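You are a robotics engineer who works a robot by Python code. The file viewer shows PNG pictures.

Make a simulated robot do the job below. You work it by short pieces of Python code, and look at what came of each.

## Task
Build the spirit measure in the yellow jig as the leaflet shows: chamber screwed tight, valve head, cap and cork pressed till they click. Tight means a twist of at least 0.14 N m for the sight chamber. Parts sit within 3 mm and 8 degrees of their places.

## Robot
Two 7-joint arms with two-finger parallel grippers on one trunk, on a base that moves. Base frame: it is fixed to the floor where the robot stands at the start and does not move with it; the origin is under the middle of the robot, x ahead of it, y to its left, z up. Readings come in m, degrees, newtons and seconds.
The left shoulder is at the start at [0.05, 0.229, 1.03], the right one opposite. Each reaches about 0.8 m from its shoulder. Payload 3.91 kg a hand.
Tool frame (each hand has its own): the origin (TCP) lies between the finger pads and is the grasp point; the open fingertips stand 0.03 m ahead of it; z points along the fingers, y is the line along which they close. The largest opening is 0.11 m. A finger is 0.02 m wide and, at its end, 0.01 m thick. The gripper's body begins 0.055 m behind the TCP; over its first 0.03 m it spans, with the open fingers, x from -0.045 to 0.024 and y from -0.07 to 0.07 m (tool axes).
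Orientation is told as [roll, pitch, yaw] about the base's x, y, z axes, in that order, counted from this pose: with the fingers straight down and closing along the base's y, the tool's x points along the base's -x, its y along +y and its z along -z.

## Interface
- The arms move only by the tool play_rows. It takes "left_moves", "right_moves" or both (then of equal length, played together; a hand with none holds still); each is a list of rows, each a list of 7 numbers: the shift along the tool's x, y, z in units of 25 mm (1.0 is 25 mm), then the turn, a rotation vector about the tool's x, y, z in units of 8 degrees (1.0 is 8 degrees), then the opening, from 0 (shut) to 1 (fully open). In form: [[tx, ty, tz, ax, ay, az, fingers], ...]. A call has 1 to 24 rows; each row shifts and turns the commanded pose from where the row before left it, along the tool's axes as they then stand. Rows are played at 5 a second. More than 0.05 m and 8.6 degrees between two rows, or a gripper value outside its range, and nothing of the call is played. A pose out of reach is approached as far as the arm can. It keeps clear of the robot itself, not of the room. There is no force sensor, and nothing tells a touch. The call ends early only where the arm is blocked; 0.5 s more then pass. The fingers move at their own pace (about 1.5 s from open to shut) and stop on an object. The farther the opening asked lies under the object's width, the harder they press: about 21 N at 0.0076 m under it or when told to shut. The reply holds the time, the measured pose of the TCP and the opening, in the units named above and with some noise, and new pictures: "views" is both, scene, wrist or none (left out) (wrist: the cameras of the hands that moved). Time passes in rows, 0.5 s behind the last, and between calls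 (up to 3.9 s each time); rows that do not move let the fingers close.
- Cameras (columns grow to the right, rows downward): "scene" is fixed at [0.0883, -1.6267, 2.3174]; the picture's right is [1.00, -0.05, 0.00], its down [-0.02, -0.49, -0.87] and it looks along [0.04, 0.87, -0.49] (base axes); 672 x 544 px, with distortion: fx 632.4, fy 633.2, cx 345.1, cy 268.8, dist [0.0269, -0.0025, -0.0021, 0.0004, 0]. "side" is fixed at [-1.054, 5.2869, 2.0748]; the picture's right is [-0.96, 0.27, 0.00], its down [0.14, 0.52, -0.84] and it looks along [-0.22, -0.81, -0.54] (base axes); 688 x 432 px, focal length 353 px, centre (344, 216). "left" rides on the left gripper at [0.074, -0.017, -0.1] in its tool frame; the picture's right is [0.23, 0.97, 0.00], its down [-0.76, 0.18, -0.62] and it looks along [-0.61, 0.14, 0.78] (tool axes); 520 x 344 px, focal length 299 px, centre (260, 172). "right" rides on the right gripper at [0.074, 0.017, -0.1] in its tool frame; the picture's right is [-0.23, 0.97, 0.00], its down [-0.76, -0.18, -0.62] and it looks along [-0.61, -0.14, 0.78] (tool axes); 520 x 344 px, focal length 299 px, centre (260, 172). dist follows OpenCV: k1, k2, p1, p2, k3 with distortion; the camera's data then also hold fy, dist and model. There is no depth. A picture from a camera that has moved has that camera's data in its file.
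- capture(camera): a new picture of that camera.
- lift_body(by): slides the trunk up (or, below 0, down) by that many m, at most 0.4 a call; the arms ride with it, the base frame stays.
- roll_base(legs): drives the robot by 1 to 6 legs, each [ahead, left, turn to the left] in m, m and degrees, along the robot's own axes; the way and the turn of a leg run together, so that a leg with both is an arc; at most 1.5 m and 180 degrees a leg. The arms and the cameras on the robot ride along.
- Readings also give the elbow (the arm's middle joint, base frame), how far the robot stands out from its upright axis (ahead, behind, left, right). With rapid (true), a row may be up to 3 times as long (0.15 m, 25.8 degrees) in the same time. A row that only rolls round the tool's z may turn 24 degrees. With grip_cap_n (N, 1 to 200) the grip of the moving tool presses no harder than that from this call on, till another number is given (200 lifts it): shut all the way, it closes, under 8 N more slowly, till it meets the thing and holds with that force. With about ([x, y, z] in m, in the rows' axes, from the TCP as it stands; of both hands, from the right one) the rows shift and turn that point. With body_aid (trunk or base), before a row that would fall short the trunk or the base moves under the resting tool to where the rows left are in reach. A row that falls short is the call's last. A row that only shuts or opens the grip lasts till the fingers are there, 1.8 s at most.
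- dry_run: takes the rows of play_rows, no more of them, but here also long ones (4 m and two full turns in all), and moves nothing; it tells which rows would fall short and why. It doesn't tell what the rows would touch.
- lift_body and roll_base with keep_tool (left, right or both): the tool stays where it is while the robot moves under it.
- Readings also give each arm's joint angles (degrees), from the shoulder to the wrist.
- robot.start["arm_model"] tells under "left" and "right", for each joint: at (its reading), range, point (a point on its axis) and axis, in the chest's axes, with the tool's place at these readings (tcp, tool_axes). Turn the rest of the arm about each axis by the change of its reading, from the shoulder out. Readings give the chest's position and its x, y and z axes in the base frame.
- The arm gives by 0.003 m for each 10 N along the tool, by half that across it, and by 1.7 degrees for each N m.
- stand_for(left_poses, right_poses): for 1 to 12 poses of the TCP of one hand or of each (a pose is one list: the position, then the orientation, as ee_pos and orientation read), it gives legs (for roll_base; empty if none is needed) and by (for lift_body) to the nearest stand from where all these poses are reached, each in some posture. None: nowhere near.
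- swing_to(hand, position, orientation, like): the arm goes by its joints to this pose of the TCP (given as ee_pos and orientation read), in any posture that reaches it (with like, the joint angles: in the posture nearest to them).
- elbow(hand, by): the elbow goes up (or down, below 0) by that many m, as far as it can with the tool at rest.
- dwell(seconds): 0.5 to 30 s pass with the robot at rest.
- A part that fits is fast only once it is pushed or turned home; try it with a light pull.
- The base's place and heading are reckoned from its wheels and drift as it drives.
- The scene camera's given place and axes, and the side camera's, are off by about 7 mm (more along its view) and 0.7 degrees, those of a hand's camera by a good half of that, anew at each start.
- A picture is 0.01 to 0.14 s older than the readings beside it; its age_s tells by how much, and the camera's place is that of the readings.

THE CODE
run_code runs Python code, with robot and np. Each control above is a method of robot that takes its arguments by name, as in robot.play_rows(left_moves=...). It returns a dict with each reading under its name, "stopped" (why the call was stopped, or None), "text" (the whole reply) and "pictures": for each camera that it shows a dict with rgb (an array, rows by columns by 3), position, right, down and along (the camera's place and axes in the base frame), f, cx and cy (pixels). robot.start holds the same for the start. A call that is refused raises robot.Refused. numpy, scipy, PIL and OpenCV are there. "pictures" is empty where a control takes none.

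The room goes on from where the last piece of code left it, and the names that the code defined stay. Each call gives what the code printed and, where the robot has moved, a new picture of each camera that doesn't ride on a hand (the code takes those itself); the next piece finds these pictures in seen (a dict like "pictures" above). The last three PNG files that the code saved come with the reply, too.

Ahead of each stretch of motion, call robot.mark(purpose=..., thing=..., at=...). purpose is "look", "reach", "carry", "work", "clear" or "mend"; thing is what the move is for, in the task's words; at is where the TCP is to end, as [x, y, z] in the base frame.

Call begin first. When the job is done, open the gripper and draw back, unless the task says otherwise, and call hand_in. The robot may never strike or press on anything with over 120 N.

Request:
begin()

```text
The code runs in /workdir/runs/start0.
time_s: 0.0
left_ee_pos: [0.4001, 0.1178, 1.1516]
left_orientation: [0.0, 0.0, 0.1]
left_width: 0.11
left_joint angles: [127.2, 27.6, -83.4, 83.8, -57.0, 115.2, -114.1]
left_elbow: [0.2745, 0.3555, 1.205]
right_ee_pos: [0.3787, -0.2615, 1.1288]
right_orientation: [0.1, 0.0, 0.0]
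right_width: 0.1099
right_joint angles: [-16.2, 139.0, 42.7, 96.0, -41.3, 98.3, -144.3]
right_elbow: [0.1329, -0.4257, 1.2582]
trunk travel left (down, up): [-0.25, 0.253]
robot x, y, heading: [0.0018, -0.003, -0.3]
stands out: [0.445, 0.295, 0.42, 0.497]
chest position: [0.0008, -0.0, 1.0306]
chest axes: [[1.0, 0.0, 0.0], [0.0, 1.0, 0.0], [0.0, 0.0, 1.0]]
at 0 s; pictures: scene, side
```

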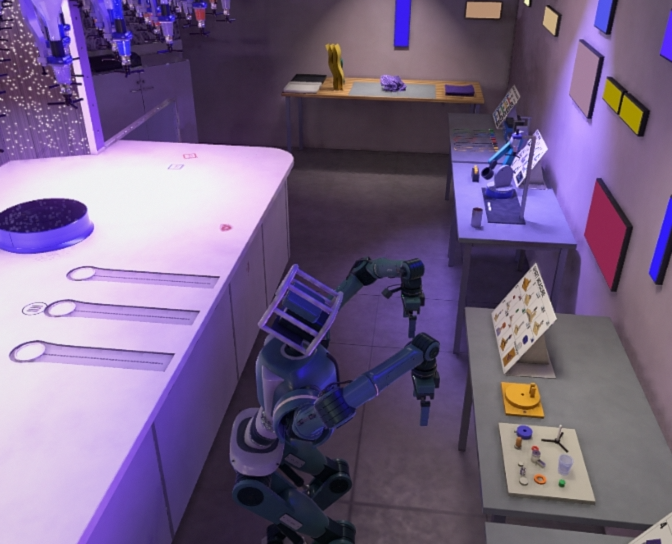

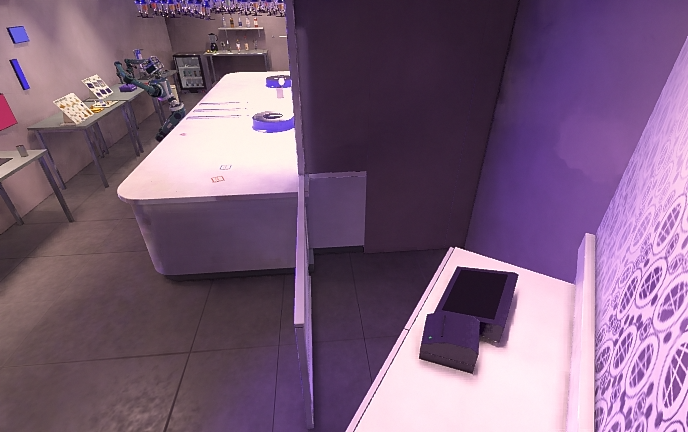

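```python
from PIL import Image
import json
print(robot.start.keys())
print(robot.start['arm_model'])
P={}
for c in ['scene','left','right']:
    r=robot.capture(camera=c)
    print(r['text'])
    P[c]=r['pictures'][c]
    print({k:v for k,v in P[c].items() if k!='rgb'})
im=Image.fromarray(P['scene']['rgb'])
im.crop((450,250,650,520)).resize((1000,1350),Image.LANCZOS).save('a.png')
Image.fromarray(P['left']['rgb']).resize((1040,688),Image.LANCZOS).save('b.png')
Image.fromarray(P['right']['rgb']).resize((1040,688),Image.LANCZOS).save('c.png')
```

```text
dict_keys(['stopped', 'text', 'time_s', 'left_ee_pos', 'left_orientation', 'left_width', 'left_joint angles', 'left_elbow', 'right_ee_pos', 'right_orientation', 'right_width', 'right_joint angles', 'right_elbow', 'trunk travel left (down, up)', 'robot x, y, heading', 'stands out', 'chest position', 'chest axes', 'pictures', 'arm_model'])
{'left': {'at': [127.21, 27.57, -83.37, 83.79, -57.03, 115.16, -114.13], 'range': [[-66.0, 170.0], [-23.0, 147.0], [-147.0, 147.0], [2.0, 144.0], [-164.0, 164.0], [-115.0, 115.0], [-172.0, 172.0]], 'point': [[0.05, 0.1646, 0.0], [0.05, 0.229, 0.0], [0.1157, 0.272, 0.0498], [0.2748, 0.3549, 0.1736], [0.3238, 0.2868, 0.2243], [0.3995, 0.1184, 0.3112], [0.3995, 0.1184, 0.2562]], 'axis': [[0.0, -1.0, 0.0], [-0.6047, 0.0, 0.7965], [-0.706, -0.4629, -0.536], [0.6432, -0.1024, -0.7588], [-0.371, 0.8253, -0.4258], [0.912, 0.4102, 0.0005], [-0.0008, 0.0004, 1.0]], 'slides': [False, False, False, False, False, False, False], 'tcp': [0.3996, 0.1183, 0.1212], 'tool_axes': [[-1.0, -0.0015, -0.0008], [-0.0015, 1.0, -0.0004], [0.0008, -0.0004, -1.0]]}, 'right': {'at': [-16.21, 138.98, 42.7, 95.97, -41.26, 98.34, -144.3], 'range': [[-66.0, 170.0], [-23.0, 147.0], [-147.0, 147.0], [2.0, 144.0], [-164.0,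 164.0], [-115.0, 115.0], [-172.0, 172.0]], 'point': [[0.05, -0.1646, 0.0], [0.05, -0.229, 0.0], [0.0696, -0.29, 0.0674], [0.1319, -0.4222, 0.229], [0.2149, -0.3788, 0.2579], [0.3789, -0.2611, 0.2876], [0.3789, -0.261, 0.2326]], 'axis': [[0.0, -1.0, 0.0], [-0.9602, 0.0, 0.2791], [0.2106, -0.6563, 0.7245], [-0.5166, 0.5544, 0.6525], [0.8035, 0.5772, 0.1457], [-0.5834, 0.8122, 0.0001], [0.0005, 0.0005, -1.0]], 'slides': [False, False, False, False, False, False, False], 'tcp': [0.3789, -0.261, 0.0976], 'tool_axes': [[-1.0, 0.0001, -0.0005], [0.0001, 1.0, 0.0005], [0.0005, 0.0005, -1.0]]}}
taken
{'position': array([ 0.0883, -1.6267,  2.3174]), 'right': array([ 0.9988, -0.0481,  0.    ]), 'down': array([-0.0235, -0.4888, -0.8721]), 'along': array([ 0.0419,  0.8711, -0.4893]), 'f': 632.4, 'cx': 345.1, 'cy': 268.8, 'fy': 633.2, 'dist': array([ 0.0269, -0.0025, -0.0021,  0.0004,  0.    ]), 'model': 'radial', 'age_s': 0.102}
taken
{'position': array([0.3267, 0.1007, 1.252 ]), 'right': array([-2.288e-01,  9.735e-01,  8.000e-04]), 'down': array([0.7616, 0.1785, 0.623 ]), 'along': array([ 0.6063,  0.1431, -0.7822]), 'f': 298.8, 'cx': 260.0, 'cy': 172.0, 'age_s': 0.116}
taken
{'position': array([ 0.3045, -0.2415,  1.2279]), 'right': array([ 2.281e-01,  9.736e-01, -3.000e-04]), 'down': array([ 0.7616, -0.1783,  0.6231]), 'along': array([ 0.6066, -0.1424, -0.7821]), 'f': 298.8, 'cx': 260.0, 'cy': 172.0, 'age_s': 0.087}
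at 0 s; pictures: a.png, b.png, c.png
```

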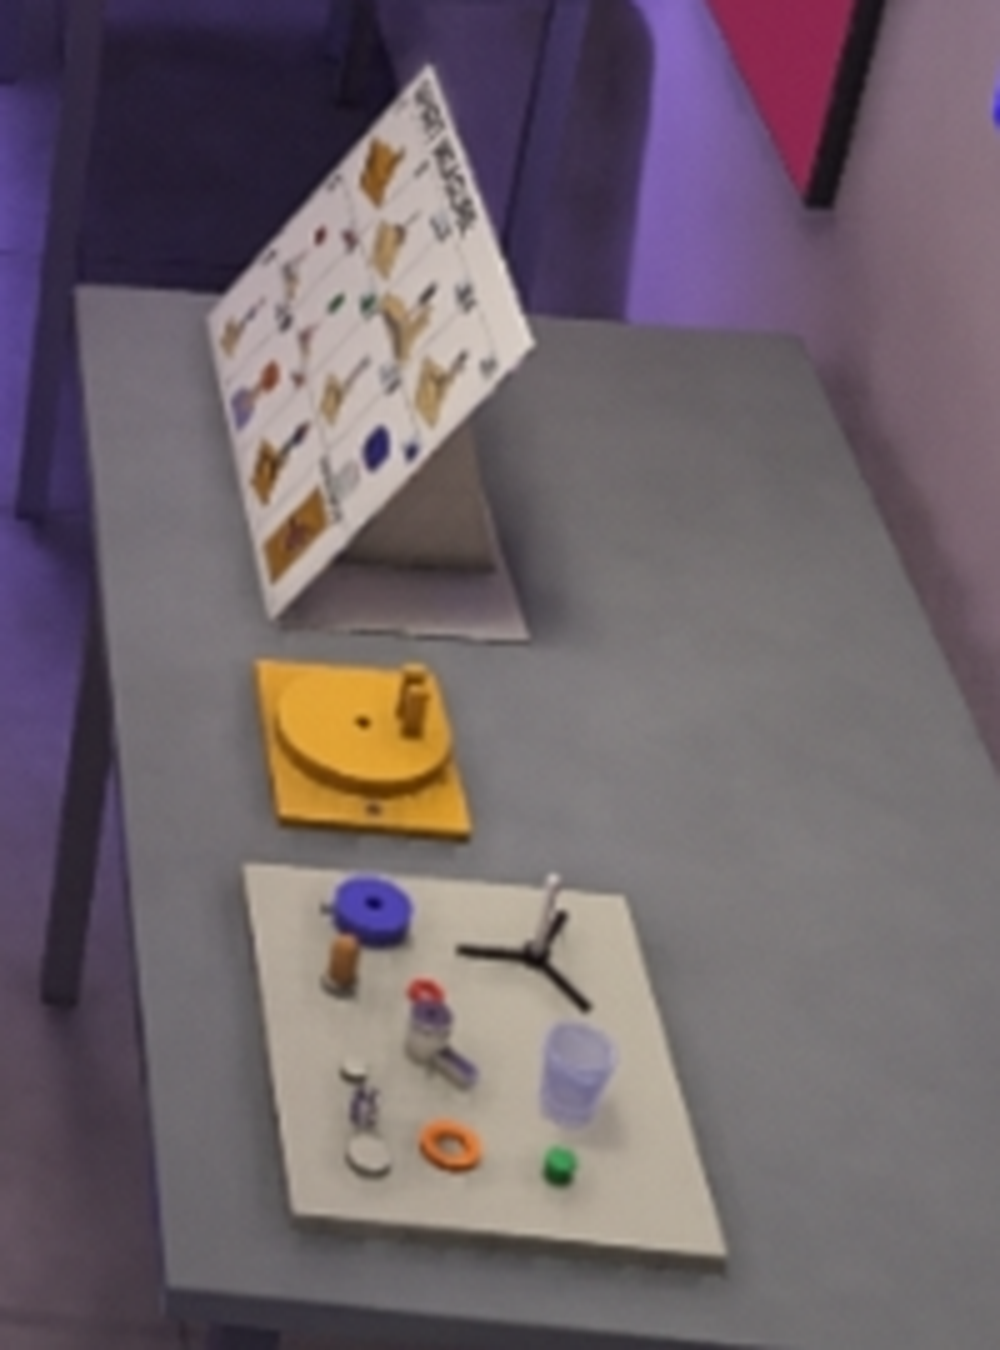

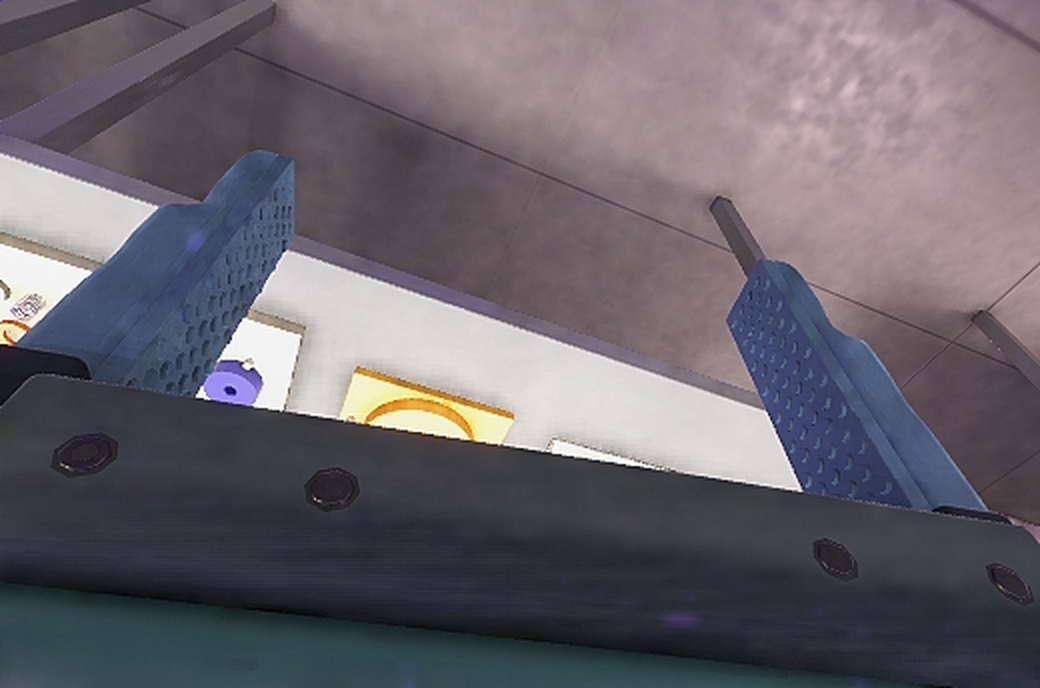

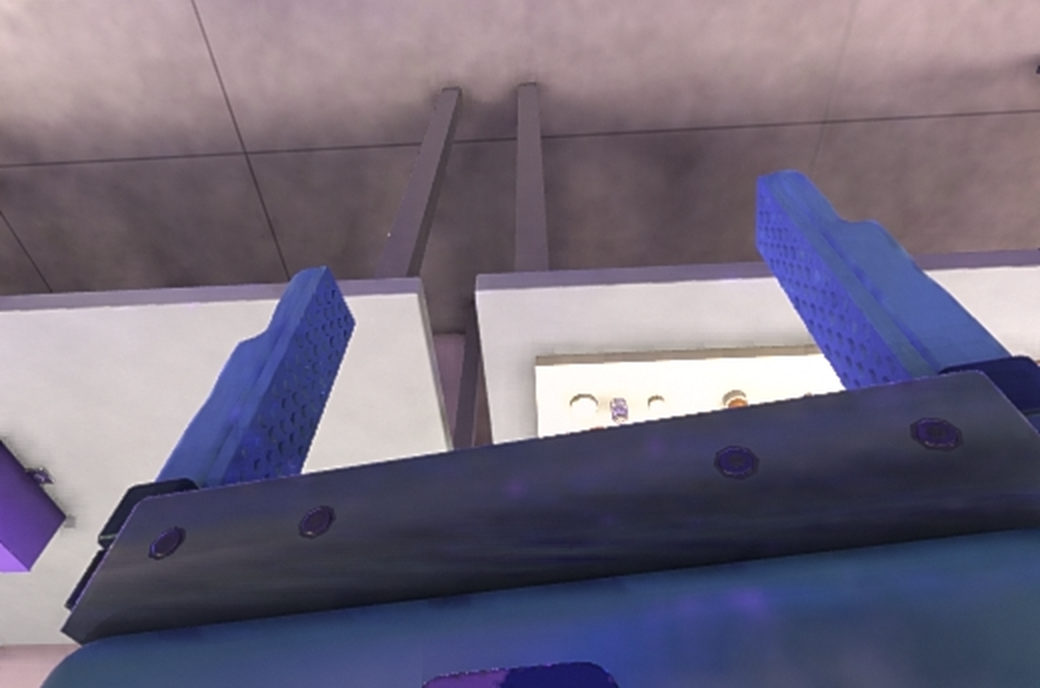

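```python
import cv2
from scipy.spatial.transform import Rotation as Rot
np.set_printoptions(precision=4,suppress=True,linewidth=160)
def ray(c,u,v):
    if 'dist' in c and c['dist'] is not None:
        K=np.array([[c['f'],0,c['cx']],[0,c.get('fy',c['f']),c['cy']],[0,0,1]])
        x,y=cv2.undistortPoints(np.array([[[u,v]]],float),K,np.array(c['dist']))[0,0]
    else:
        x,y=(u-c['cx'])/c['f'],(v-c['cy'])/c['f']
    d=x*np.array(c['right'])+y*np.array(c['down'])+np.array(c['along'])
    return np.array(c['position']),d/np.linalg.norm(d)
def onz(c,u,v,z):
    o,d=ray(c,u,v); return o+d*(z-o[2])/d[2]
def tri(obs):
    A=np.zeros((3,3));b=np.zeros(3);rs=[]
    for c,u,v in obs:
        o,d=ray(c,u,v);M=np.eye(3)-np.outer(d,d);A+=M;b+=M@o;rs.append((o,M))
    p=np.linalg.solve(A,b)
    return p,[round(float(np.linalg.norm(M@(p-o))),4) for o,M in rs]
def proj(c,p):
    q=np.array(p)-c['position']
    x,y,z=q@c['right'],q@c['down'],q@c['along']
    x=x/z;y=y/z
    if 'dist' in c and c['dist'] is not None:
        k1,k2,p1,p2,k3=c['dist'];r2=x*x+y*y;s=1+k1*r2+k2*r2*r2
        x,y=x*s+2*p1*x*y+p2*(r2+2*x*x),y*s+p1*(r2+2*y*y)+2*p2*x*y
    return np.array([c['cx']+c['f']*x,c['cy']+c.get('fy',c['f'])*y])
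S=P['scene'];
def sc(u,v): return (S,450+u/5-.5,250+v/5-.5)
print('jig near',tri([sc(278,823),(P['left'],178,184)]))
print('jig far',tri([sc(255,661),(P['left'],257,206.5)]))
print('tray far',tri([sc(243,866),(P['left'],152.5,164)]))
print('tray near',tri([sc(293,1213),(P['right'],268,182)]))
print('blue',tri([sc(373,903),(P['left'],115,195.5)]))
print('table',tri([sc(166,1288),(P['right'],238,145)]))
print('leaflet',tri([sc(272,618),(P['left'],276,220)]))
```

```text
jig near (array([0.7336, 0.0288, 0.7983]), [0.0094, 0.0094])
jig far (array([0.7582, 0.1947, 0.8032]), [0.0065, 0.0065])
tray far (array([ 0.6944, -0.0193,  0.802 ]), [0.0068, 0.0068])
tray near (array([ 0.6491, -0.3122,  0.803 ]), [0.0095, 0.0095])
blue (array([ 0.7632, -0.0819,  0.8279]), [0.0093, 0.0093])
table (array([ 0.5679, -0.3479,  0.7837]), [0.0111, 0.0111])
leaflet (array([0.7837, 0.242 , 0.8068]), [0.0079, 0.0079])
at 0 s; pictures: none, as the robot has not moved
```

```python
for n,(u,v),z in [('leaf nb',(272,618),.80),('leaf fb',(208,318),.80),('leaf back',(527,638),.79),('jig c',(363,722),.82),('jig c2',(470,836),.795),('tray',(725,1257),.8),('tray',(625,896),.8),('tray',(243,866),.8),('tray',(293,1213),.8),
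   ('table',(166,1288),.79),('table',(76,286),.79),('table',(800,337),.79),('blue',(373,903),.825),('cork',(341,985),.8),('red',(425,992),.805),('head',(427,1052),.8),('tripod',(538,960),.805),('cup',(570,1110),.8),('green',(560,1170),.805),('orange',(450,1146),.805),('disc',(368,1155),.805),('spring',(364,1112),.805),('small disc',(354,1070),.805)]:
    print(n,onz(*sc(u,v),z))
for u,v in [(535,345),(430,65)]:
    o,d=ray(*sc(u,v))
    for y in [0.2,0.22,0.24,0.55,0.6,0.65]:
        print(u,v,o+d*(y-o[1])/d[1])
r=robot.stand_for(left_poses=[[0.82,0.1,0.87,0,0,0]],right_poses=[[0.82,0.1,0.87,0,0,0],[0.72,-0.28,0.82,0,0,0],[0.9,-0.08,0.82,0,0,0]])
print(r['text'])
im.crop((210,250,450,544)).resize((960,1176),Image.LANCZOS).save('a.png')
r=robot.capture(camera='side');Image.fromarray(r['pictures']['side']['rgb']).crop((20,40,220,180)).resize((1200,840),Image.LANCZOS).save('b.png')
```

```text
leaf nb [0.7796 0.2402 0.8   ]
leaf fb [0.8341 0.6502 0.8   ]
leaf back [0.9693 0.2202 0.79  ]
jig c [0.8039 0.0967 0.82  ]
jig c2 [0.8547 0.0045 0.795 ]
tray [ 0.8863 -0.3603  0.8   ]
tray [ 0.9373 -0.0628  0.8   ]
tray [ 0.6884 -0.023   0.8   ]
tray [ 0.6412 -0.3175  0.8   ]
table [ 0.555  -0.3602  0.79  ]
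table [0.7348 0.7221 0.79  ]
table [1.341  0.6111 0.79  ]
blue [ 0.7552 -0.0878  0.825 ]
cork [ 0.7234 -0.1351  0.8   ]
red [ 0.7737 -0.1485  0.805 ]
head [ 0.7612 -0.1946  0.8   ]
tripod [ 0.8563 -0.1236  0.805 ]
cup [ 0.8348 -0.2456  0.8   ]
green [ 0.8097 -0.2964  0.805 ]
orange [ 0.7492 -0.2752  0.805 ]
disc [ 0.6971 -0.28    0.805 ]
spring [ 0.7047 -0.2463  0.805 ]
small disc [ 0.7085 -0.2122  0.805 ]
535 345 [0.9223 0.2    1.0699]
535 345 [0.9314 0.22   1.0562]
535 345 [0.9406 0.24   1.0426]
535 345 [1.0821 0.55   0.8309]
535 345 [1.1049 0.6    0.7967]
535 345 [1.1277 0.65   0.7626]
430 65 [0.8135 0.2    1.2978]
430 65 [0.8215 0.22   1.2866]
430 65 [0.8294 0.24   1.2755]
430 65 [0.9525 0.55   1.1024]
430 65 [0.9723 0.6    1.0745]
430 65 [0.9922 0.65   1.0466]
legs: [[0.375, 0.075, 0.0]]
by: 0.0
at 0 s; pictures: scene, side, a.png, b.png
```

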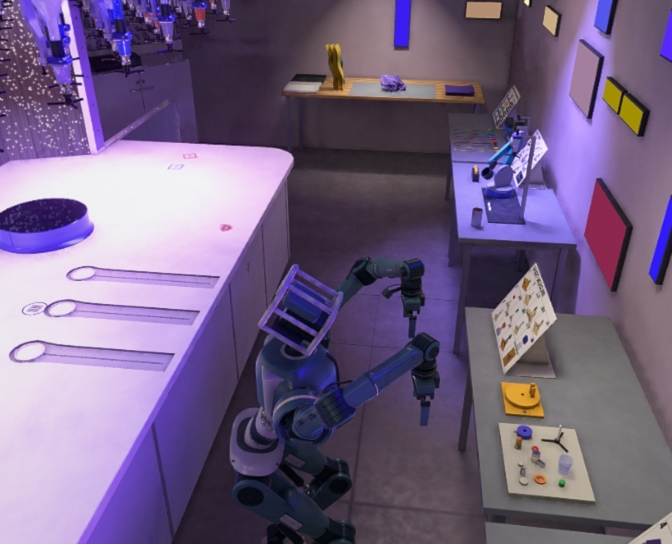

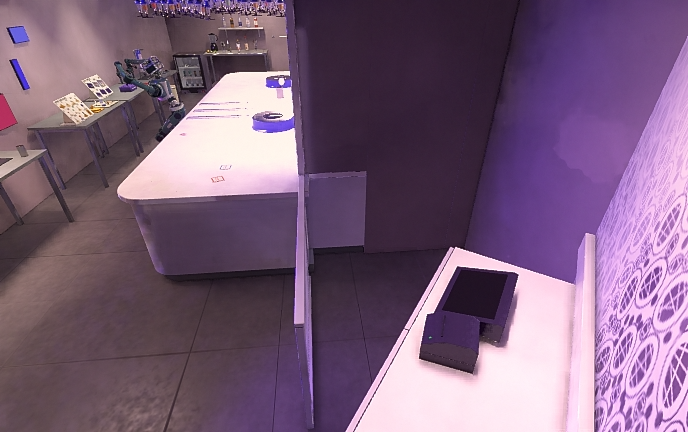

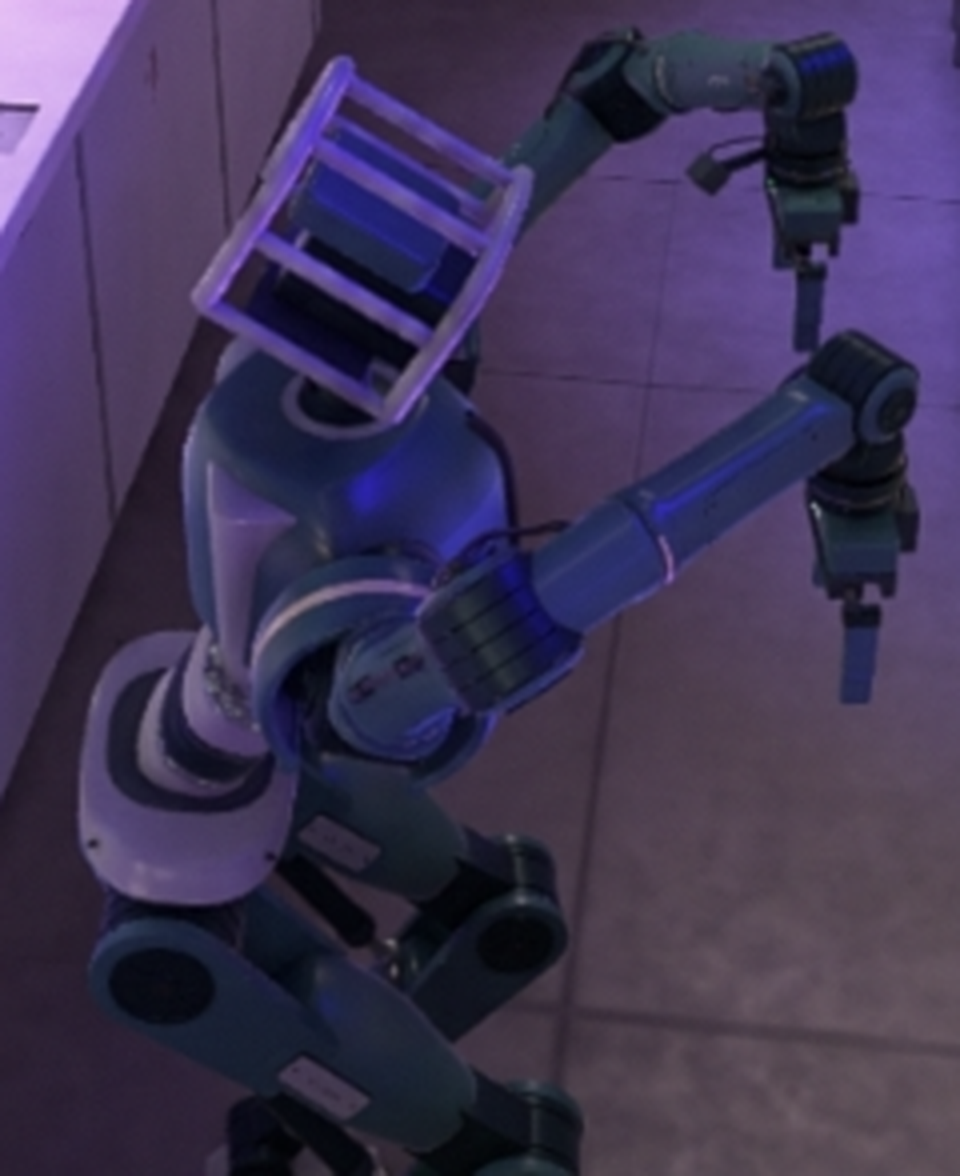

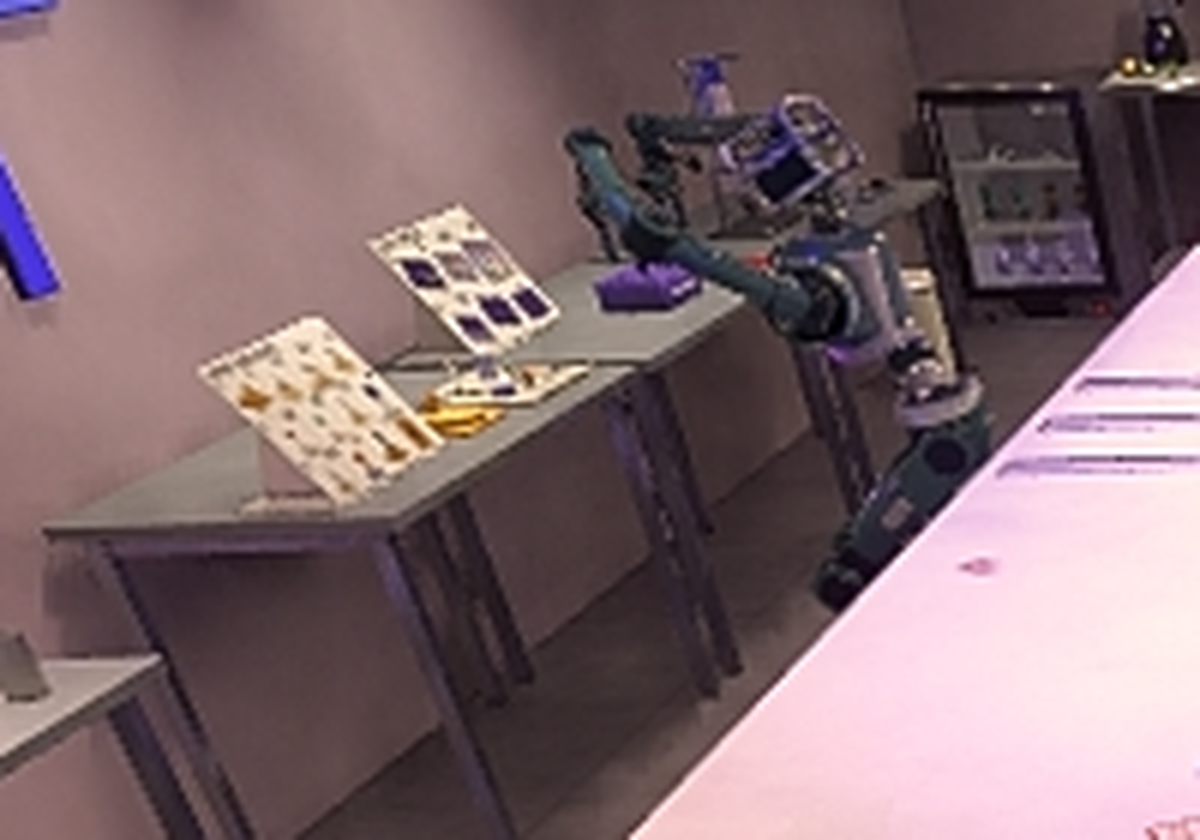

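```python
from scipy.spatial.transform import Slerp
from scipy.optimize import least_squares
R0=np.diag([-1.,1,-1])
def RR(r=0,p=0,y=0): return Rot.from_euler('xyz',[r,p,y],degrees=True).as_matrix()@R0
def rpy(R): return Rot.from_matrix(R@R0.T).as_euler('xyz',degrees=True)
ST=dict(robot.start)
def upd(r):
    for k,v in r.items():
        if k not in('pictures',): ST[k]=v
    return r
def pose(h): return np.array(ST[h+'_ee_pos'],float),RR(*ST[h+'_orientation'])
AM=robot.start['arm_model']
def fk(h,q,chest=None,axes=None,full=False):
    m=AM[h];R=np.eye(3);t=np.zeros(3);pts=[]
    for i in range(7):
        pts.append(R@np.array(m['point'][i])+t)
        a=np.array(m['axis'][i]);a=a/np.linalg.norm(a);p=np.array(m['point'][i])
        Ri=Rot.from_rotvec(a*np.radians(q[i]-m['at'][i])).as_matrix()
        t=t+R@(p-Ri@p);R=R@Ri
    chest=np.array(ST['chest position']) if chest is None else np.array(chest)
    A=np.array(ST['chest axes']).T if axes is None else axes
    pos=chest+A@(R@np.array(m['tcp'])+t);Rt=A@R@np.array(m['tool_axes']).T
    if full: return pos,Rt,[chest+A@p for p in pts]
    return pos,Rt
def ik(h,p,R,q0,chest=None,axes=None,w=0.002):
    rg=np.array(AM[h]['range']);q0=np.clip(np.array(q0,float),rg[:,0]+.1,rg[:,1]-.1)
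    def f(q):
        pp,Rr=fk(h,q,chest,axes)
        return np.r_[(pp-p)*10,Rot.from_matrix(Rr@R.T).as_rotvec(),w*np.radians(q-q0)]
    s=least_squares(f,q0,bounds=(rg[:,0],rg[:,1]),x_scale=30)
    return s.x.round(0),round(float(np.linalg.norm(s.fun[:3])/10),4),round(float(np.degrees(np.linalg.norm(s.fun[3:6]))),2)
def Rz(a): return Rot.from_euler('z',a,degrees=True).as_matrix()
ch=[0.35,0.08,1.03];A=Rz(-9.4)
q=ST['right_joint angles']
for p in [[0.81,0.1,0.84],[0.81,0.1,0.95],[0.86,-0.12,0.83],[0.70,-0.28,0.82],[0.76,-0.09,0.83]]:
    for y in [-90,-45,0,45,90,135]:
        print(p,y,ik('right',np.array(p),RR(0,0,y),q,ch,A))
print(ik('left',np.array([0.722,0.48,1.046]),RR(0,-33,-9),ST['left_joint angles'],ch,A))
```

```text
[0.81, 0.1, 0.84] -90 (array([-66., 147.,  60., 117., -86.,  23., -17.]), 0.0997, 43.73)
[0.81, 0.1, 0.84] -45 (array([-66., 147.,  60., 117., -86.,  23., -62.]), 0.0997, 43.75)
[0.81, 0.1, 0.84] 0 (array([ -66.,  147.,   60.,  117.,  -86.,   23., -107.]), 0.0997, 43.75)
[0.81, 0.1, 0.84] 45 (array([ -66.,  147.,   60.,  117.,  -86.,   23., -152.]), 0.0997, 43.75)
[0.81, 0.1, 0.84] 90 (array([ -66.,  147.,   59.,  121., -108.,   22., -172.]), 0.0975, 46.84)
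[0.81, 0.1, 0.84] 135 (array([ -66.,  147.,   52.,  121., -156.,   10., -172.]), 0.0909, 56.8)
[0.81, 0.1, 0.95] -90 (array([-66., 147.,  75., 113., -77.,  36., -21.]), 0.0685, 44.97)
[0.81, 0.1, 0.95] -45 (array([-66., 147.,  75., 113., -77.,  36., -66.]), 0.0685, 44.98)
[0.81, 0.1, 0.95] 0 (array([ -66.,  147.,   75.,  113.,  -77.,   36., -111.]), 0.0685, 44.99)
[0.81, 0.1, 0.95] 45 (array([ -66.,  147.,   75.,  113.,  -77.,   36., -156.]), 0.0685, 44.99)
[0.81, 0.1, 0.95] 90 (array([ -66.,  147.,   74.,  119.,  -99.,   34., -172.]), 0.0648, 49.87)
[0.81, 0.1, 0.95] 135 (array([ -66.,  147.,   64.,  122., -147.,   16., -172.]), 0.05, 65.21)
[0.86, -0.12, 0.83] -90 (array([-66., 147.,  54.,  96., -72.,  49., -46.]), 0.0214, 17.99)
[0.86, -0.12, 0.83] -45 (array([-66., 147.,  54.,  96., -72.,  49., -91.]), 0.0214, 18.01)
[0.86, -0.12, 0.83] 0 (array([ -66.,  147.,   54.,   96.,  -72.,   49., -136.]), 0.0214, 18.01)
[0.86, -0.12, 0.83] 45 (array([ -66.,  147.,   55.,   98.,  -79.,   49., -172.]), 0.021, 18.93)
[0.86, -0.12, 0.83] 90 (array([ -66.,  147.,   52.,  110., -114.,   44., -172.]), 0.016, 37.3)
[0.86, -0.12, 0.83] 135 (array([ -57.,  147.,   29.,  104., -164.,   -7., -172.]), 0.0178, 46.11)
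[0.7, -0.28, 0.82] -90 (array([-37., 147.,   9., 115., -53.,  41., -67.]), 0.0, 0.0)
[0.7, -0.28, 0.82] -45 (array([ -42.,  133.,   23.,  115.,  -69.,   55., -102.]), 0.0, 0.0)
[0.7, -0.28, 0.82] 0 (array([ -45.,  128.,   28.,  115.,  -73.,   59., -145.]), 0.0, 0.0)
[0.7, -0.28, 0.82] 45 (array([ -56.,  121.,   44.,  120.,  -90.,   70., -172.]), 0.0046, 10.05)
[0.7, -0.28, 0.82] 90 (array([ -30.,  147.,   -4.,  132., -131.,   14., -172.]), 0.0104, 25.43)
[0.7, -0.28, 0.82] 135 (array([ -31.,  147.,  -10.,  121., -164.,  -16., -172.]), 0.0058, 30.63)
[0.76, -0.09, 0.83] -90 (array([-66., 147.,  59., 110., -77.,  60., -30.]), 0.0078, 7.4)
[0.76, -0.09, 0.83] -45 (array([-66., 147.,  59., 110., -77.,  60., -75.]), 0.0078, 7.42)
[0.76, -0.09, 0.83] 0 (array([ -66.,  147.,   59.,  110.,  -77.,   60., -120.]), 0.0078, 7.43)
[0.76, -0.09, 0.83] 45 (array([ -66.,  147.,   59.,  110.,  -77.,   60., -165.]), 0.0078, 7.43)
[0.76, -0.09, 0.83] 90 (array([ -66.,  147.,   59.,  122., -103.,   60., -172.]), 0.0103, 25.17)
[0.76, -0.09, 0.83] 135 (array([ -48.,  147.,   24.,  124., -164.,    2., -172.]), 0.0144, 40.75)
(array([ 131.,  105.,  -83.,  124.,  -84.,  104., -160.]), 0.0, 0.0)
at 0 s; pictures: none, as the robot has not moved
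```

```python
for ch in ([0.35,0.08,1.03],[0.35,0.08,1.13]):
  print(ch)
  for p in [[0.81,0.1,0.84],[0.81,0.1,0.97],[0.86,-0.12,0.83],[0.70,-0.28,0.82],[0.76,-0.09,0.83]]:
    for y in [0]:
        for q in ([110,30,-80,80,-60,100,-100],[110,30,-80,80,-60,100,100],[110,30,-80,80,120,-100,0],[110,30,80,80,-60,100,0]):
            print(p,y,ik('right',np.array(p),RR(0,0,y),q,ch,A))
print(fk('right',[163.79,41.02,-137.3,95.97,-41.26,98.34,-144.3],full=True))
print(fk('right',ST['right_joint angles'],full=True))
```

```text
[0.35, 0.08, 1.03]
[0.81, 0.1, 0.84] 0 (array([  96.,   -4.,  -97.,   73.,  -82.,   84., -114.]), 0.0, 0.0)
[0.81, 0.1, 0.84] 0 (array([ 131.,  -11., -147.,   93.,   15.,   23.,  172.]), 0.0071, 31.71)
[0.81, 0.1, 0.84] 0 (array([  98.,   -4., -100.,   73.,  101.,  -82.,   66.]), 0.0, 0.0)
[0.81, 0.1, 0.84] 0 (array([ 31., -23., -37.,  98., 164., 115., 172.]), 0.0324, 41.62)
[0.81, 0.1, 0.97] 0 (array([ 108.,   -5.,  -89.,   67.,  -73.,   96., -117.]), 0.0, 0.0)
[0.81, 0.1, 0.97] 0 (array([ 147.,  -13., -147.,   86.,   14.,   47.,  172.]), 0.0064, 32.86)
[0.81, 0.1, 0.97] 0 (array([112.,  -5., -96.,  67., 113., -92.,  62.]), 0.0, 0.0)
[0.81, 0.1, 0.97] 0 (array([  90.,   -9.,  -62.,   67., -102.,  115., -116.]), 0.0, 0.0)
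[0.86, -0.12, 0.83] 0 (array([  94.,   25.,  -98.,   78.,  -85.,   85., -137.]), 0.0, 0.0)
[0.86, -0.12, 0.83] 0 (array([ 116.,   12., -147.,   70.,  -22.,   61.,  172.]), 0.0069, 24.94)
[0.86, -0.12, 0.83] 0 (array([  95.,   24., -100.,   78.,   96.,  -84.,   43.]), 0.0, 0.0)
[0.86, -0.12, 0.83] 0 (array([109., -23., 147.,  51.,  48.,  87., 160.]), 0.0191, 19.78)
[0.7, -0.28, 0.82] 0 (array([  93.,   67.,  -97.,  115.,  -91.,   85., -141.]), 0.0, 0.0)
[0.7, -0.28, 0.82] 0 (array([ 127.,   57., -147.,  101.,  -51.,   65.,  172.]), 0.0112, 27.83)
[0.7, -0.28, 0.82] 0 (array([ 93.,  67., -97., 115.,  89., -85.,  39.]), 0.0, 0.0)
[0.7, -0.28, 0.82] 0 (array([132., -23., 147., 115.,  60.,  47., 111.]), 0.0006, 0.68)
[0.76, -0.09, 0.83] 0 (array([  94.,   33.,  -97.,  105.,  -88.,   85., -117.]), 0.0, 0.0)
[0.76, -0.09, 0.83] 0 (array([ 125.,   21., -147.,   97.,  -21.,   48.,  172.]), 0.0077, 33.21)
[0.76, -0.09, 0.83] 0 (array([ 95.,  32., -98., 105.,  93., -84.,  63.]), 0.0, 0.0)
[0.76, -0.09, 0.83] 0 (array([114., -23., 147.,  78.,  63.,  94., 136.]), 0.0473, 41.3)
[0.35, 0.08, 1.13]
[0.81, 0.1, 0.84] 0 (array([  86.,   -5., -104.,   69.,  -89.,   76., -114.]), 0.0, 0.0)
[0.81, 0.1, 0.84] 0 (array([ 112.,   -9., -147.,   86.,    7.,   18.,  172.]), 0.0038, 32.9)
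[0.81, 0.1, 0.84] 0 (array([  86.,   -5., -104.,   69.,   91.,  -76.,   66.]), 0.0, 0.0)
[0.81, 0.1, 0.84] 0 (array([ 74., -23., 147.,   2.,  61.,  98., 172.]), 0.0434, 45.38)
[0.81, 0.1, 0.97] 0 (array([  98.,   -4.,  -95.,   72.,  -80.,   87., -114.]), 0.0, 0.0)
[0.81, 0.1, 0.97] 0 (array([ 136.,  -12., -147.,   93.,   16.,   27.,  172.]), 0.0073, 31.66)
[0.81, 0.1, 0.97] 0 (array([101.,  -4., -99.,  72., 104., -84.,  65.]), 0.0, 0.0)
[0.81, 0.1, 0.97] 0 (array([  76.,   -7.,  -65.,   72., -113.,  110., -117.]), 0.0, 0.0)
[0.86, -0.12, 0.83] 0 (array([  85.,   23., -103.,   74.,  -91.,   75., -137.]), 0.0, 0.0)
[0.86, -0.12, 0.83] 0 (array([ 104.,   12., -147.,   66.,  -24.,   52.,  172.]), 0.0069, 23.45)
[0.86, -0.12, 0.83] 0 (array([  85.,   23., -102.,   74.,   89.,  -75.,   43.]), 0.0, 0.0)
[0.86, -0.12, 0.83] 0 (array([ 98., -23., 147.,  49.,  48.,  75., 160.]), 0.0159, 17.18)
[0.7, -0.28, 0.82] 0 (array([  84.,   64., -106.,  111., -100.,   71., -140.]), 0.0, 0.0)
[0.7, -0.28, 0.82] 0 (array([ 112.,   55., -147.,   97.,  -53.,   50.,  172.]), 0.0096, 24.93)
[0.7, -0.28, 0.82] 0 (array([  81.,   64., -102.,  111.,   79.,  -73.,   39.]), 0.0, 0.0)
[0.7, -0.28, 0.82] 0 (array([115., -23., 147., 111.,  79.,  40., 100.]), 0.0, 0.0)
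[0.76, -0.09, 0.83] 0 (array([  85.,   31., -104.,  101.,  -98.,   75., -117.]), 0.0, 0.0)
[0.76, -0.09, 0.83] 0 (array([ 110.,   21., -147.,   93.,  -24.,   38.,  172.]), 0.008, 31.82)
[0.76, -0.09, 0.83] 0 (array([  82.,   31., -100.,  101.,   80.,  -77.,   62.]), 0.0, 0.0)
[0.76, -0.09, 0.83] 0 (array([100., -23., 147.,  70.,  65.,  85., 138.]), 0.0394, 38.72)
(array([ 0.3797, -0.2611,  1.1282]), array([[-1.    ,  0.0001,  0.0005],
       [ 0.0001,  1.    ,  0.0005],
       [-0.0005,  0.0005, -1.    ]]), [array([ 0.0508, -0.1646,  1.0306]), array([ 0.0508, -0.229 ,  1.0306]), array([ 0.0704, -0.2901,  1.0979]), array([ 0.1327, -0.4223,  1.2595]), array([ 0.2157, -0.3789,  1.2884]), array([ 0.3797, -0.2612,  1.3182]), array([ 0.3797, -0.2611,  1.2632])])
(array([ 0.3798, -0.2609,  1.1282]), array([[-1.    , -0.0002,  0.0014],
       [-0.0002,  1.    , -0.0003],
       [-0.0014, -0.0003, -1.    ]]), [array([ 0.0508, -0.1646,  1.0306]), array([ 0.0508, -0.229 ,  1.0306]), array([ 0.0704, -0.29  ,  1.098 ]), array([ 0.1327, -0.4221,  1.2597]), array([ 0.2157, -0.3787,  1.2885]), array([ 0.3796, -0.2609,  1.3182]), array([ 0.3797, -0.2608,  1.2632])])
at 0 s; pictures: none, as the robot has not moved
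```

```python
robot.mark(purpose='reach',thing='the parts tray and the yellow jig',at=[0.68,-0.24,1.13])
r=upd(robot.roll_base(legs=[[0.342,0.108,-9.2]]))
print(r['text'])
PIC={}
def cap(c,name=None):
    r=robot.capture(camera=c);p=r['pictures'][c]
    if name: PIC[name]=p
    return p
def show(p,fn,box=None,s=2,rot=False):
    im=Image.fromarray(p['rgb'] if isinstance(p,dict) else p)
    if box: im=im.crop(box)
    im=im.resize((int(im.width*s),int(im.height*s)),Image.LANCZOS)
    if rot: im=im.rotate(180)
    im.save(fn)
show(cap('left','L1'),'a.png');show(cap('right','R1'),'b.png')
```

```text
time_s: 2.2
left_ee_pos: [0.7597, 0.1388, 1.1506]
left_orientation: [-0.1, 0.0, -8.1]
left_width: 0.11
left_joint angles: [127.2, 27.6, -83.4, 83.7, -57.0, 115.2, -114.2]
left_elbow: [0.6708, 0.3947, 1.2021]
right_ee_pos: [0.6849, -0.2338, 1.1273]
right_orientation: [-0.1, 0.2, -8.3]
right_width: 0.1099
right_joint angles: [-16.2, 139.0, 42.7, 95.9, -41.2, 98.4, -144.3]
right_elbow: [0.4176, -0.3551, 1.2591]
trunk travel left (down, up): [-0.25, 0.253]
robot x, y, heading: [0.3453, 0.0781, -8.2]
stands out: [0.446, 0.295, 0.42, 0.497]
chest position: [0.3481, 0.0792, 1.0298]
chest axes: [[0.9898, -0.1424, -0.0011], [0.1424, 0.9898, 0.0], [0.0011, -0.0001, 1.0]]
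at 2 s; pictures: scene, side, a.png, b.png
```

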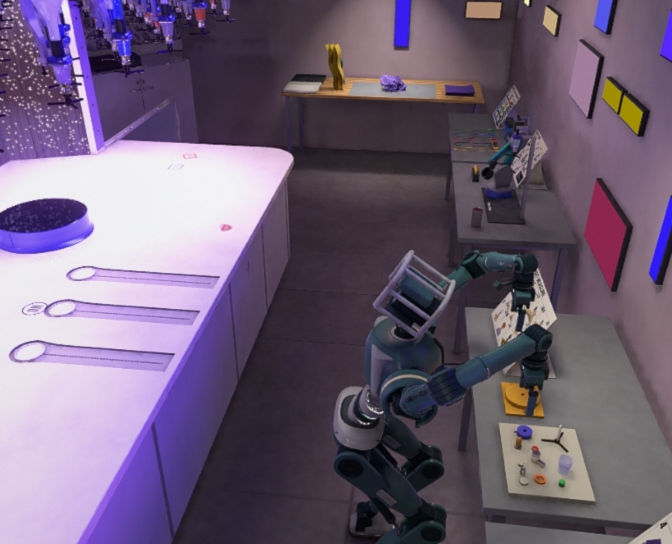

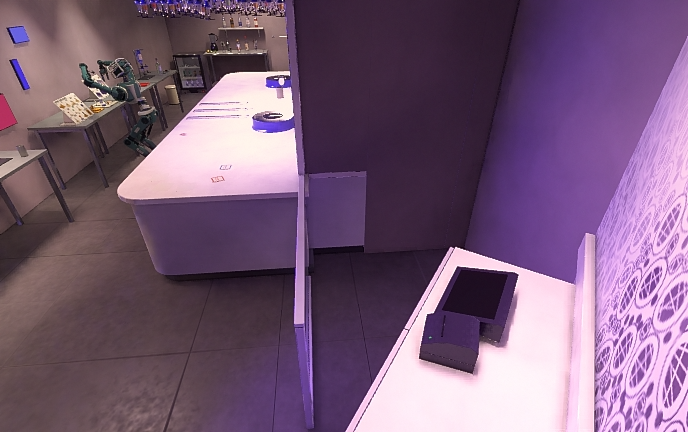

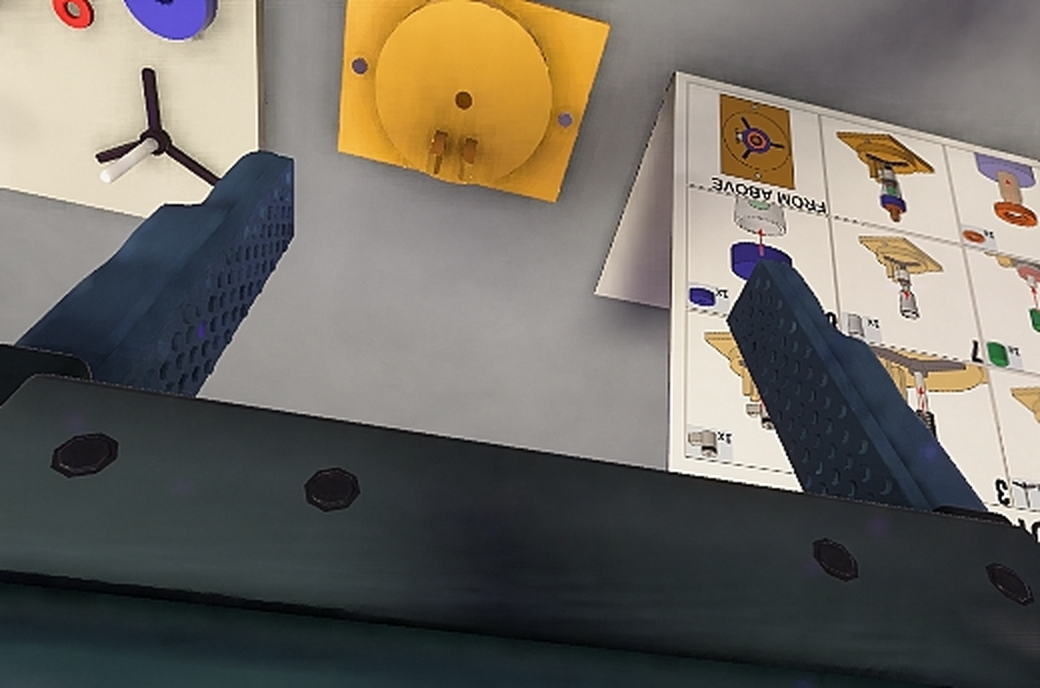

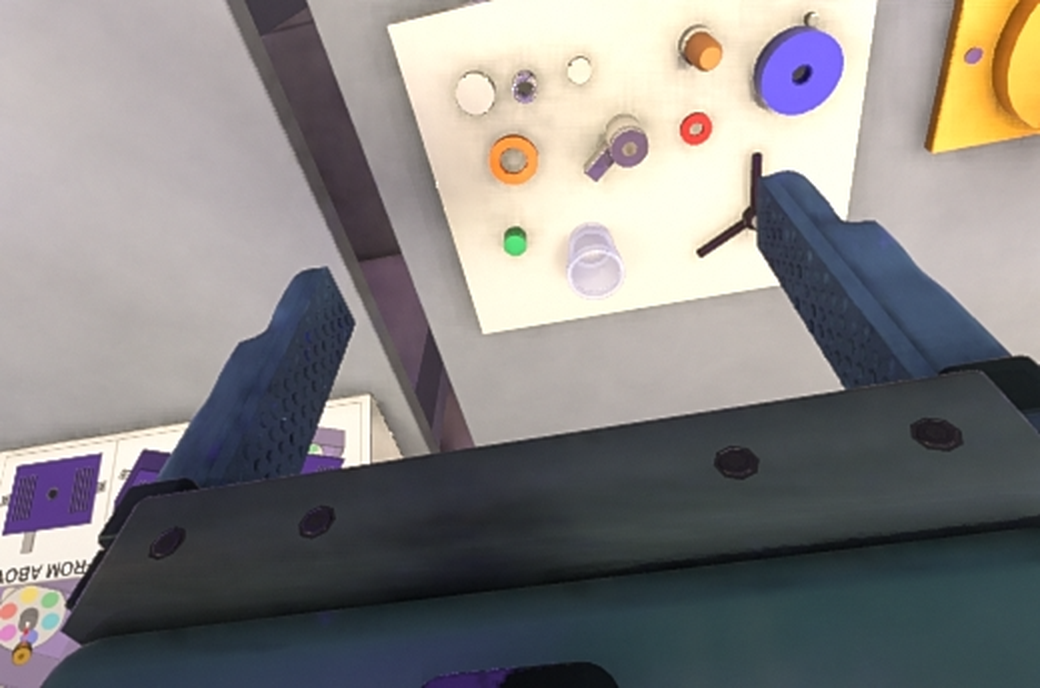

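```python
CAMT={}
for h,n in(('left','L1'),('right','R1')):
    p,R=pose(h);c=PIC[n]
    CAMT[h]=(R.T@(c['position']-p),R.T@np.c_[c['right'],c['down'],c['along']])
    print(CAMT[h])
def camat(h,p,R):
    t,M=CAMT[h];M=R@M
    return dict(position=p+R@t,right=M[:,0],down=M[:,1],along=M[:,2],f=298.8,cx=260.,cy=172.)
def rows_from(p0,R0_,poses):
    rows=[];p,R=np.array(p0),R0_
    for pp,Rr,g in poses:
        t=R.T@(pp-p)/0.025;a=np.degrees(Rot.from_matrix(R.T@Rr).as_rotvec())/8
        rows.append([float(x) for x in np.r_[t,a,g]]);p,R=pp,Rr
    return rows
def path(p0,R0_,g0,wps,v=0.04,w=7.5,ease=True,n=None,blend=0.03):
    """smooth path through waypoints (p,R,g); v,w: top step per row"""
    Ps=[np.array(p0,float)]+[np.array(x[0],float) for x in wps];Rs=[R0_]+[x[1] for x in wps];Gs=[g0]+[x[2] for x in wps]
    d=[max(np.linalg.norm(Ps[i+1]-Ps[i])/v,np.degrees(Rot.from_matrix(Rs[i].T@Rs[i+1]).magnitude())/w,1e-3) for i in range(len(wps))]
    s=np.r_[0,np.cumsum(d)];L=s[-1]
    if n is None: n=int(np.ceil(L+(1.2 if ease and L>1.5 else 0)))
    n=max(n,1)
    wt=np.ones(n)
    if ease and n>=3: wt[0]=.5;wt[-1]=.35
    u=np.cumsum(wt)/wt.sum()*L;u[-1]=L
    sl=Slerp(s,Rot.from_matrix(Rs));Ps=np.array(Ps)
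    def Pq(x): return np.array([np.interp(x,s,Ps[:,k]) for k in range(3)])
    out=[]
    for x in u:
        b=min(blend/v,x,L-x)
        pp=np.mean([Pq(x+b*k) for k in(-1,-.5,0,.5,1)],0)
        out.append((pp,sl(min(x,L)).as_matrix(),float(np.clip(np.interp(x,s,Gs),0,1))))
    return out
L1=PIC['L1'];R1=PIC['R1']
def px(c,u,v,s=2,o=(0,0)): return (c,o[0]+(u+.5)/s-.5,o[1]+(v+.5)/s-.5)
print('tripod top',tri([px(L1,108,177),sc(553,878)]))
print('tripod leg',tri([px(L1,148,69),px(R1,757,155)]))
print('tripod leg',tri([px(L1,97,159),px(R1,699,254)]))
print('red',tri([px(L1,73,7),px(R1,696,129)]))
print('jig corner',tri([px(L1,338,151),px(R1,933,153)]))
print('jig screw',tri([px(L1,360,66),px(R1,973,55)]))
print('leaf nb',tri([px(L1,677,71),(P['left'],276,220)]),onz(*px(L1,677,71),.795))
print('leaf back',onz(*px(L1,595,294),.785))
```

```text
(array([ 0.0729, -0.0175, -0.0998]), array([[ 0.2274, -0.7619, -0.6063],
       [ 0.9738,  0.1775,  0.1422],
       [-0.0007, -0.6227,  0.7825]]))
(array([ 0.0735,  0.0195, -0.1013]), array([[-0.2257, -0.7607, -0.6087],
       [ 0.9742, -0.1787, -0.138 ],
       [-0.0038, -0.6241,  0.7813]]))
tripod top (array([ 0.86  , -0.1215,  0.8767]), [0.0051, 0.0051])
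tripod leg (array([ 0.8138, -0.1073,  0.8263]), [0.0035, 0.0035])
tripod leg (array([ 0.8769, -0.1598,  0.8293]), [0.0015, 0.0015])
red (array([ 0.7805, -0.1428,  0.8271]), [0.0037, 0.0037])
jig corner (array([0.8628, 0.0104, 0.816 ]), [0.0033, 0.0033])
jig screw (array([0.8022, 0.0314, 0.8171]), [0.0037, 0.0037])
leaf nb (array([0.7824, 0.2447, 0.8185]), [0.0016, 0.0016]) [0.7876 0.2526 0.795 ]
leaf back [0.9877 0.2279 0.785 ]
at 2 s; pictures: none, as the robot has not moved
```

```python
r=robot.capture(camera='left');print(r.keys())
def nomcam(h):
    s=1 if h=='left' else -1
    t=np.array([0.074,-0.017*s,-0.1]);M=np.array([[0.2278*s,0.9737,0],[-0.7614,0.1781*s,-0.6233],[-0.6069,0.142*s,0.782]]).T
    U,_,V=np.linalg.svd(M);return t,U@V
NOM={h:nomcam(h) for h in('left','right')}
CAMT=dict(NOM)
def look_pose(h,target,campos,uv=(260,105),up=(0,0,1)):
    t,M=CAMT[h]
    dc=M@np.array([(uv[0]-260)/298.8,(uv[1]-172)/298.8,1]);dc/=np.linalg.norm(dc)
    d=np.array(target)-campos;d/=np.linalg.norm(d)
    yb=np.cross(up,d);yb/=np.linalg.norm(yb)   # to the left, level
    yt=np.array([0,1.,0]);yt=yt-dc*(yt@dc);yt/=np.linalg.norm(yt)
    R=np.c_[d,yb,np.cross(d,yb)]@np.c_[dc,yt,np.cross(dc,yt)].T
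    return campos-R@t,R
LC=np.array([0.88,0.42,0.945]);nrm=np.array([-0.80,0.10,0.59]);nrm/=np.linalg.norm(nrm)
for D in(0.3,0.34):
    p,R=look_pose('left',LC,LC+D*nrm)
    print(p,rpy(R),ik('left',p,R,ST['left_joint angles']))
    c=camat('left',p,R)
    for q in [(0.782,0.245,0.815),(0.83,0.63,0.815),(0.927,0.22,1.075),(0.975,0.605,1.075)]: print(proj(c,q))
pl=path(*pose('left'),1,[(p,R,1)])
rows=rows_from(*pose('left'),pl);print(len(rows))
print(robot.dry_run(left_moves=rows)['text'])
```

```text
dict_keys(['stopped', 'text', 'taken', 'pictures'])
[0.7531 0.4407 1.0689] [ -3.8393 -28.5612  -9.9048] (array([ 128.,   91.,  -83.,  116.,  -79.,  102., -155.]), 0.0, 0.0)
[  91.4657 -106.067 ]
[499.5951  -7.5015]
[ 39.8091 212.5637]
[412.9813 284.3909]
[0.7211 0.4447 1.0925] [ -3.8393 -28.5612  -9.9048] (array([ 132.,   92.,  -80.,  117.,  -75.,  109., -153.]), 0.0, 0.0)
[112.9058 -79.2162]
[470.7478   6.0437]
[ 65.3929 200.066 ]
[396.0802 264.5721]
10
every row is in reach
at 2 s; pictures: scene, side
```

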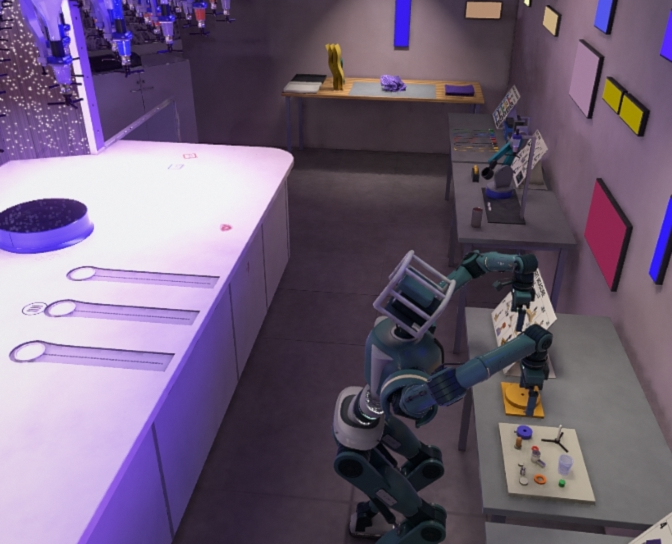

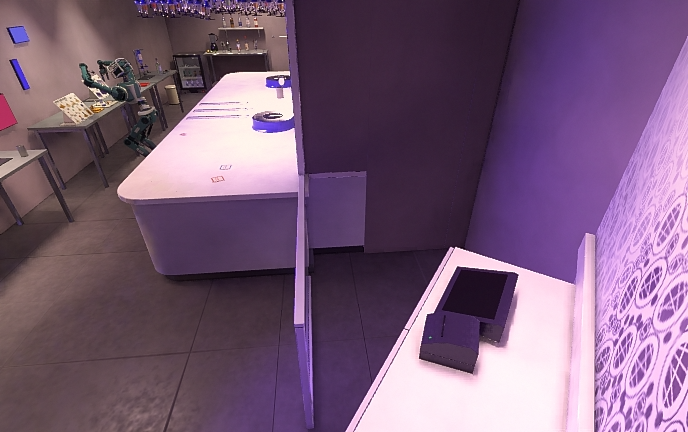

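```python
LO=np.array([0.782,0.245,0.815]);LA=np.array([0.135,0.99,0]);LB=np.array([0.495,-0.068,0.866]);LN=np.cross(LB,LA);LN*=np.sign(LN[2])
print(LN)
CMD={h:pose(h) for h in('left','right')};GR={'left':1.,'right':1.}
LOG=[]
def play(h,pl,views='none',**kw):
    out=None
    for i in range(0,len(pl),24):
        part=pl[i:i+24]
        rows=rows_from(*CMD[h],part)
        out=upd(robot.play_rows(**{h+'_moves':rows},views=views,**kw))
        if out['stopped']:
            print('STOPPED',out['stopped']);print(out['text']);CMD[h]=pose(h);GR[h]=part[-1][2];return out
        CMD[h]=(part[-1][0],part[-1][1]);GR[h]=part[-1][2]
    p,R=pose(h)
    print(h,'t',out['time_s'],'pos',p,'rpy',ST[h+'_orientation'],'w',ST[h+'_width'],'err mm',((p-CMD[h][0])*1000).round(1),'q',ST[h+'_joint angles'])
    return out
def go(h,wps,v=0.04,w=7.5,n=None,ease=True,blend=0.03,**kw):
    return play(h,path(*CMD[h],GR[h],wps,v,w,ease,n,blend),**kw)
def leafpose(a,b,D=0.27,el=0.12):
    T=LO+a*LA+b*LB;n=LN+el*LB;n/=np.linalg.norm(n)
    return look_pose('left',T,T+D*n,uv=(258,108))
for a,b in[(.1,.2),(.29,.2),(.29,.08),(.1,.08)]:
    p,R=leafpose(a,b);print(p,rpy(R),ik('left',p,R,ST['left_joint angles']),(p+0.03*R[:,2]-LO)@LN)
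p,R=leafpose(.1,.2)
robot.mark(purpose='look',thing='the leaflet',at=list(p))
go('left',[(p,R,1)])
show(cap('left','leaf1'),'a.png',(60,0,460,260),3,True)
p,R=leafpose(.29,.2)
robot.mark(purpose='look',thing='the leaflet',at=list(p))
go('left',[(p,R,1)])
show(cap('left','leaf2'),'b.png',(60,0,460,260),3,True)
```

```text
[-0.8573  0.1169  0.4992]
[0.7925 0.3496 1.0944] [ -3.681  -27.304  -10.4462] (array([ 125.,   73.,  -82.,  113.,  -78.,  100., -141.]), 0.0, 0.0) 0.11765658079618209
[0.8181 0.5377 1.0944] [ -3.681  -27.304  -10.4462] (array([  92.,   83.,  -46.,   89.,  -90.,  109., -172.]), 0.0024, 4.09) 0.11765658079618195
[0.7587 0.5459 0.9904] [ -3.681  -27.304  -10.4462] (array([ 141.,  105., -104.,  110.,  -90.,  100., -172.]), 0.0026, 4.84) 0.1176565807961821
[0.7331 0.3578 0.9904] [ -3.681  -27.304  -10.4462] (array([ 122.,   91.,  -89.,  135.,  -83.,   90., -138.]), 0.0, 0.0) 0.117656580796182
left t 3.9 pos [0.7906 0.3515 1.0938] rpy [-3.7, -27.2, -10.4] w 0.11 err mm [-1.9  1.9 -0.6] q [133.6, 73.6, -92.5, 112.5, -76.8, 97.5, -141.8]
left t 5.9 pos [0.815  0.5146 1.0936] rpy [-3.7, -27.2, -10.4] w 0.11 err mm [ -3.1 -23.1  -0.8] q [123.0, 83.4, -80.6, 91.4, -84.1, 104.6, -172.5]
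at 6 s; pictures: scene, side, a.png, b.png
```

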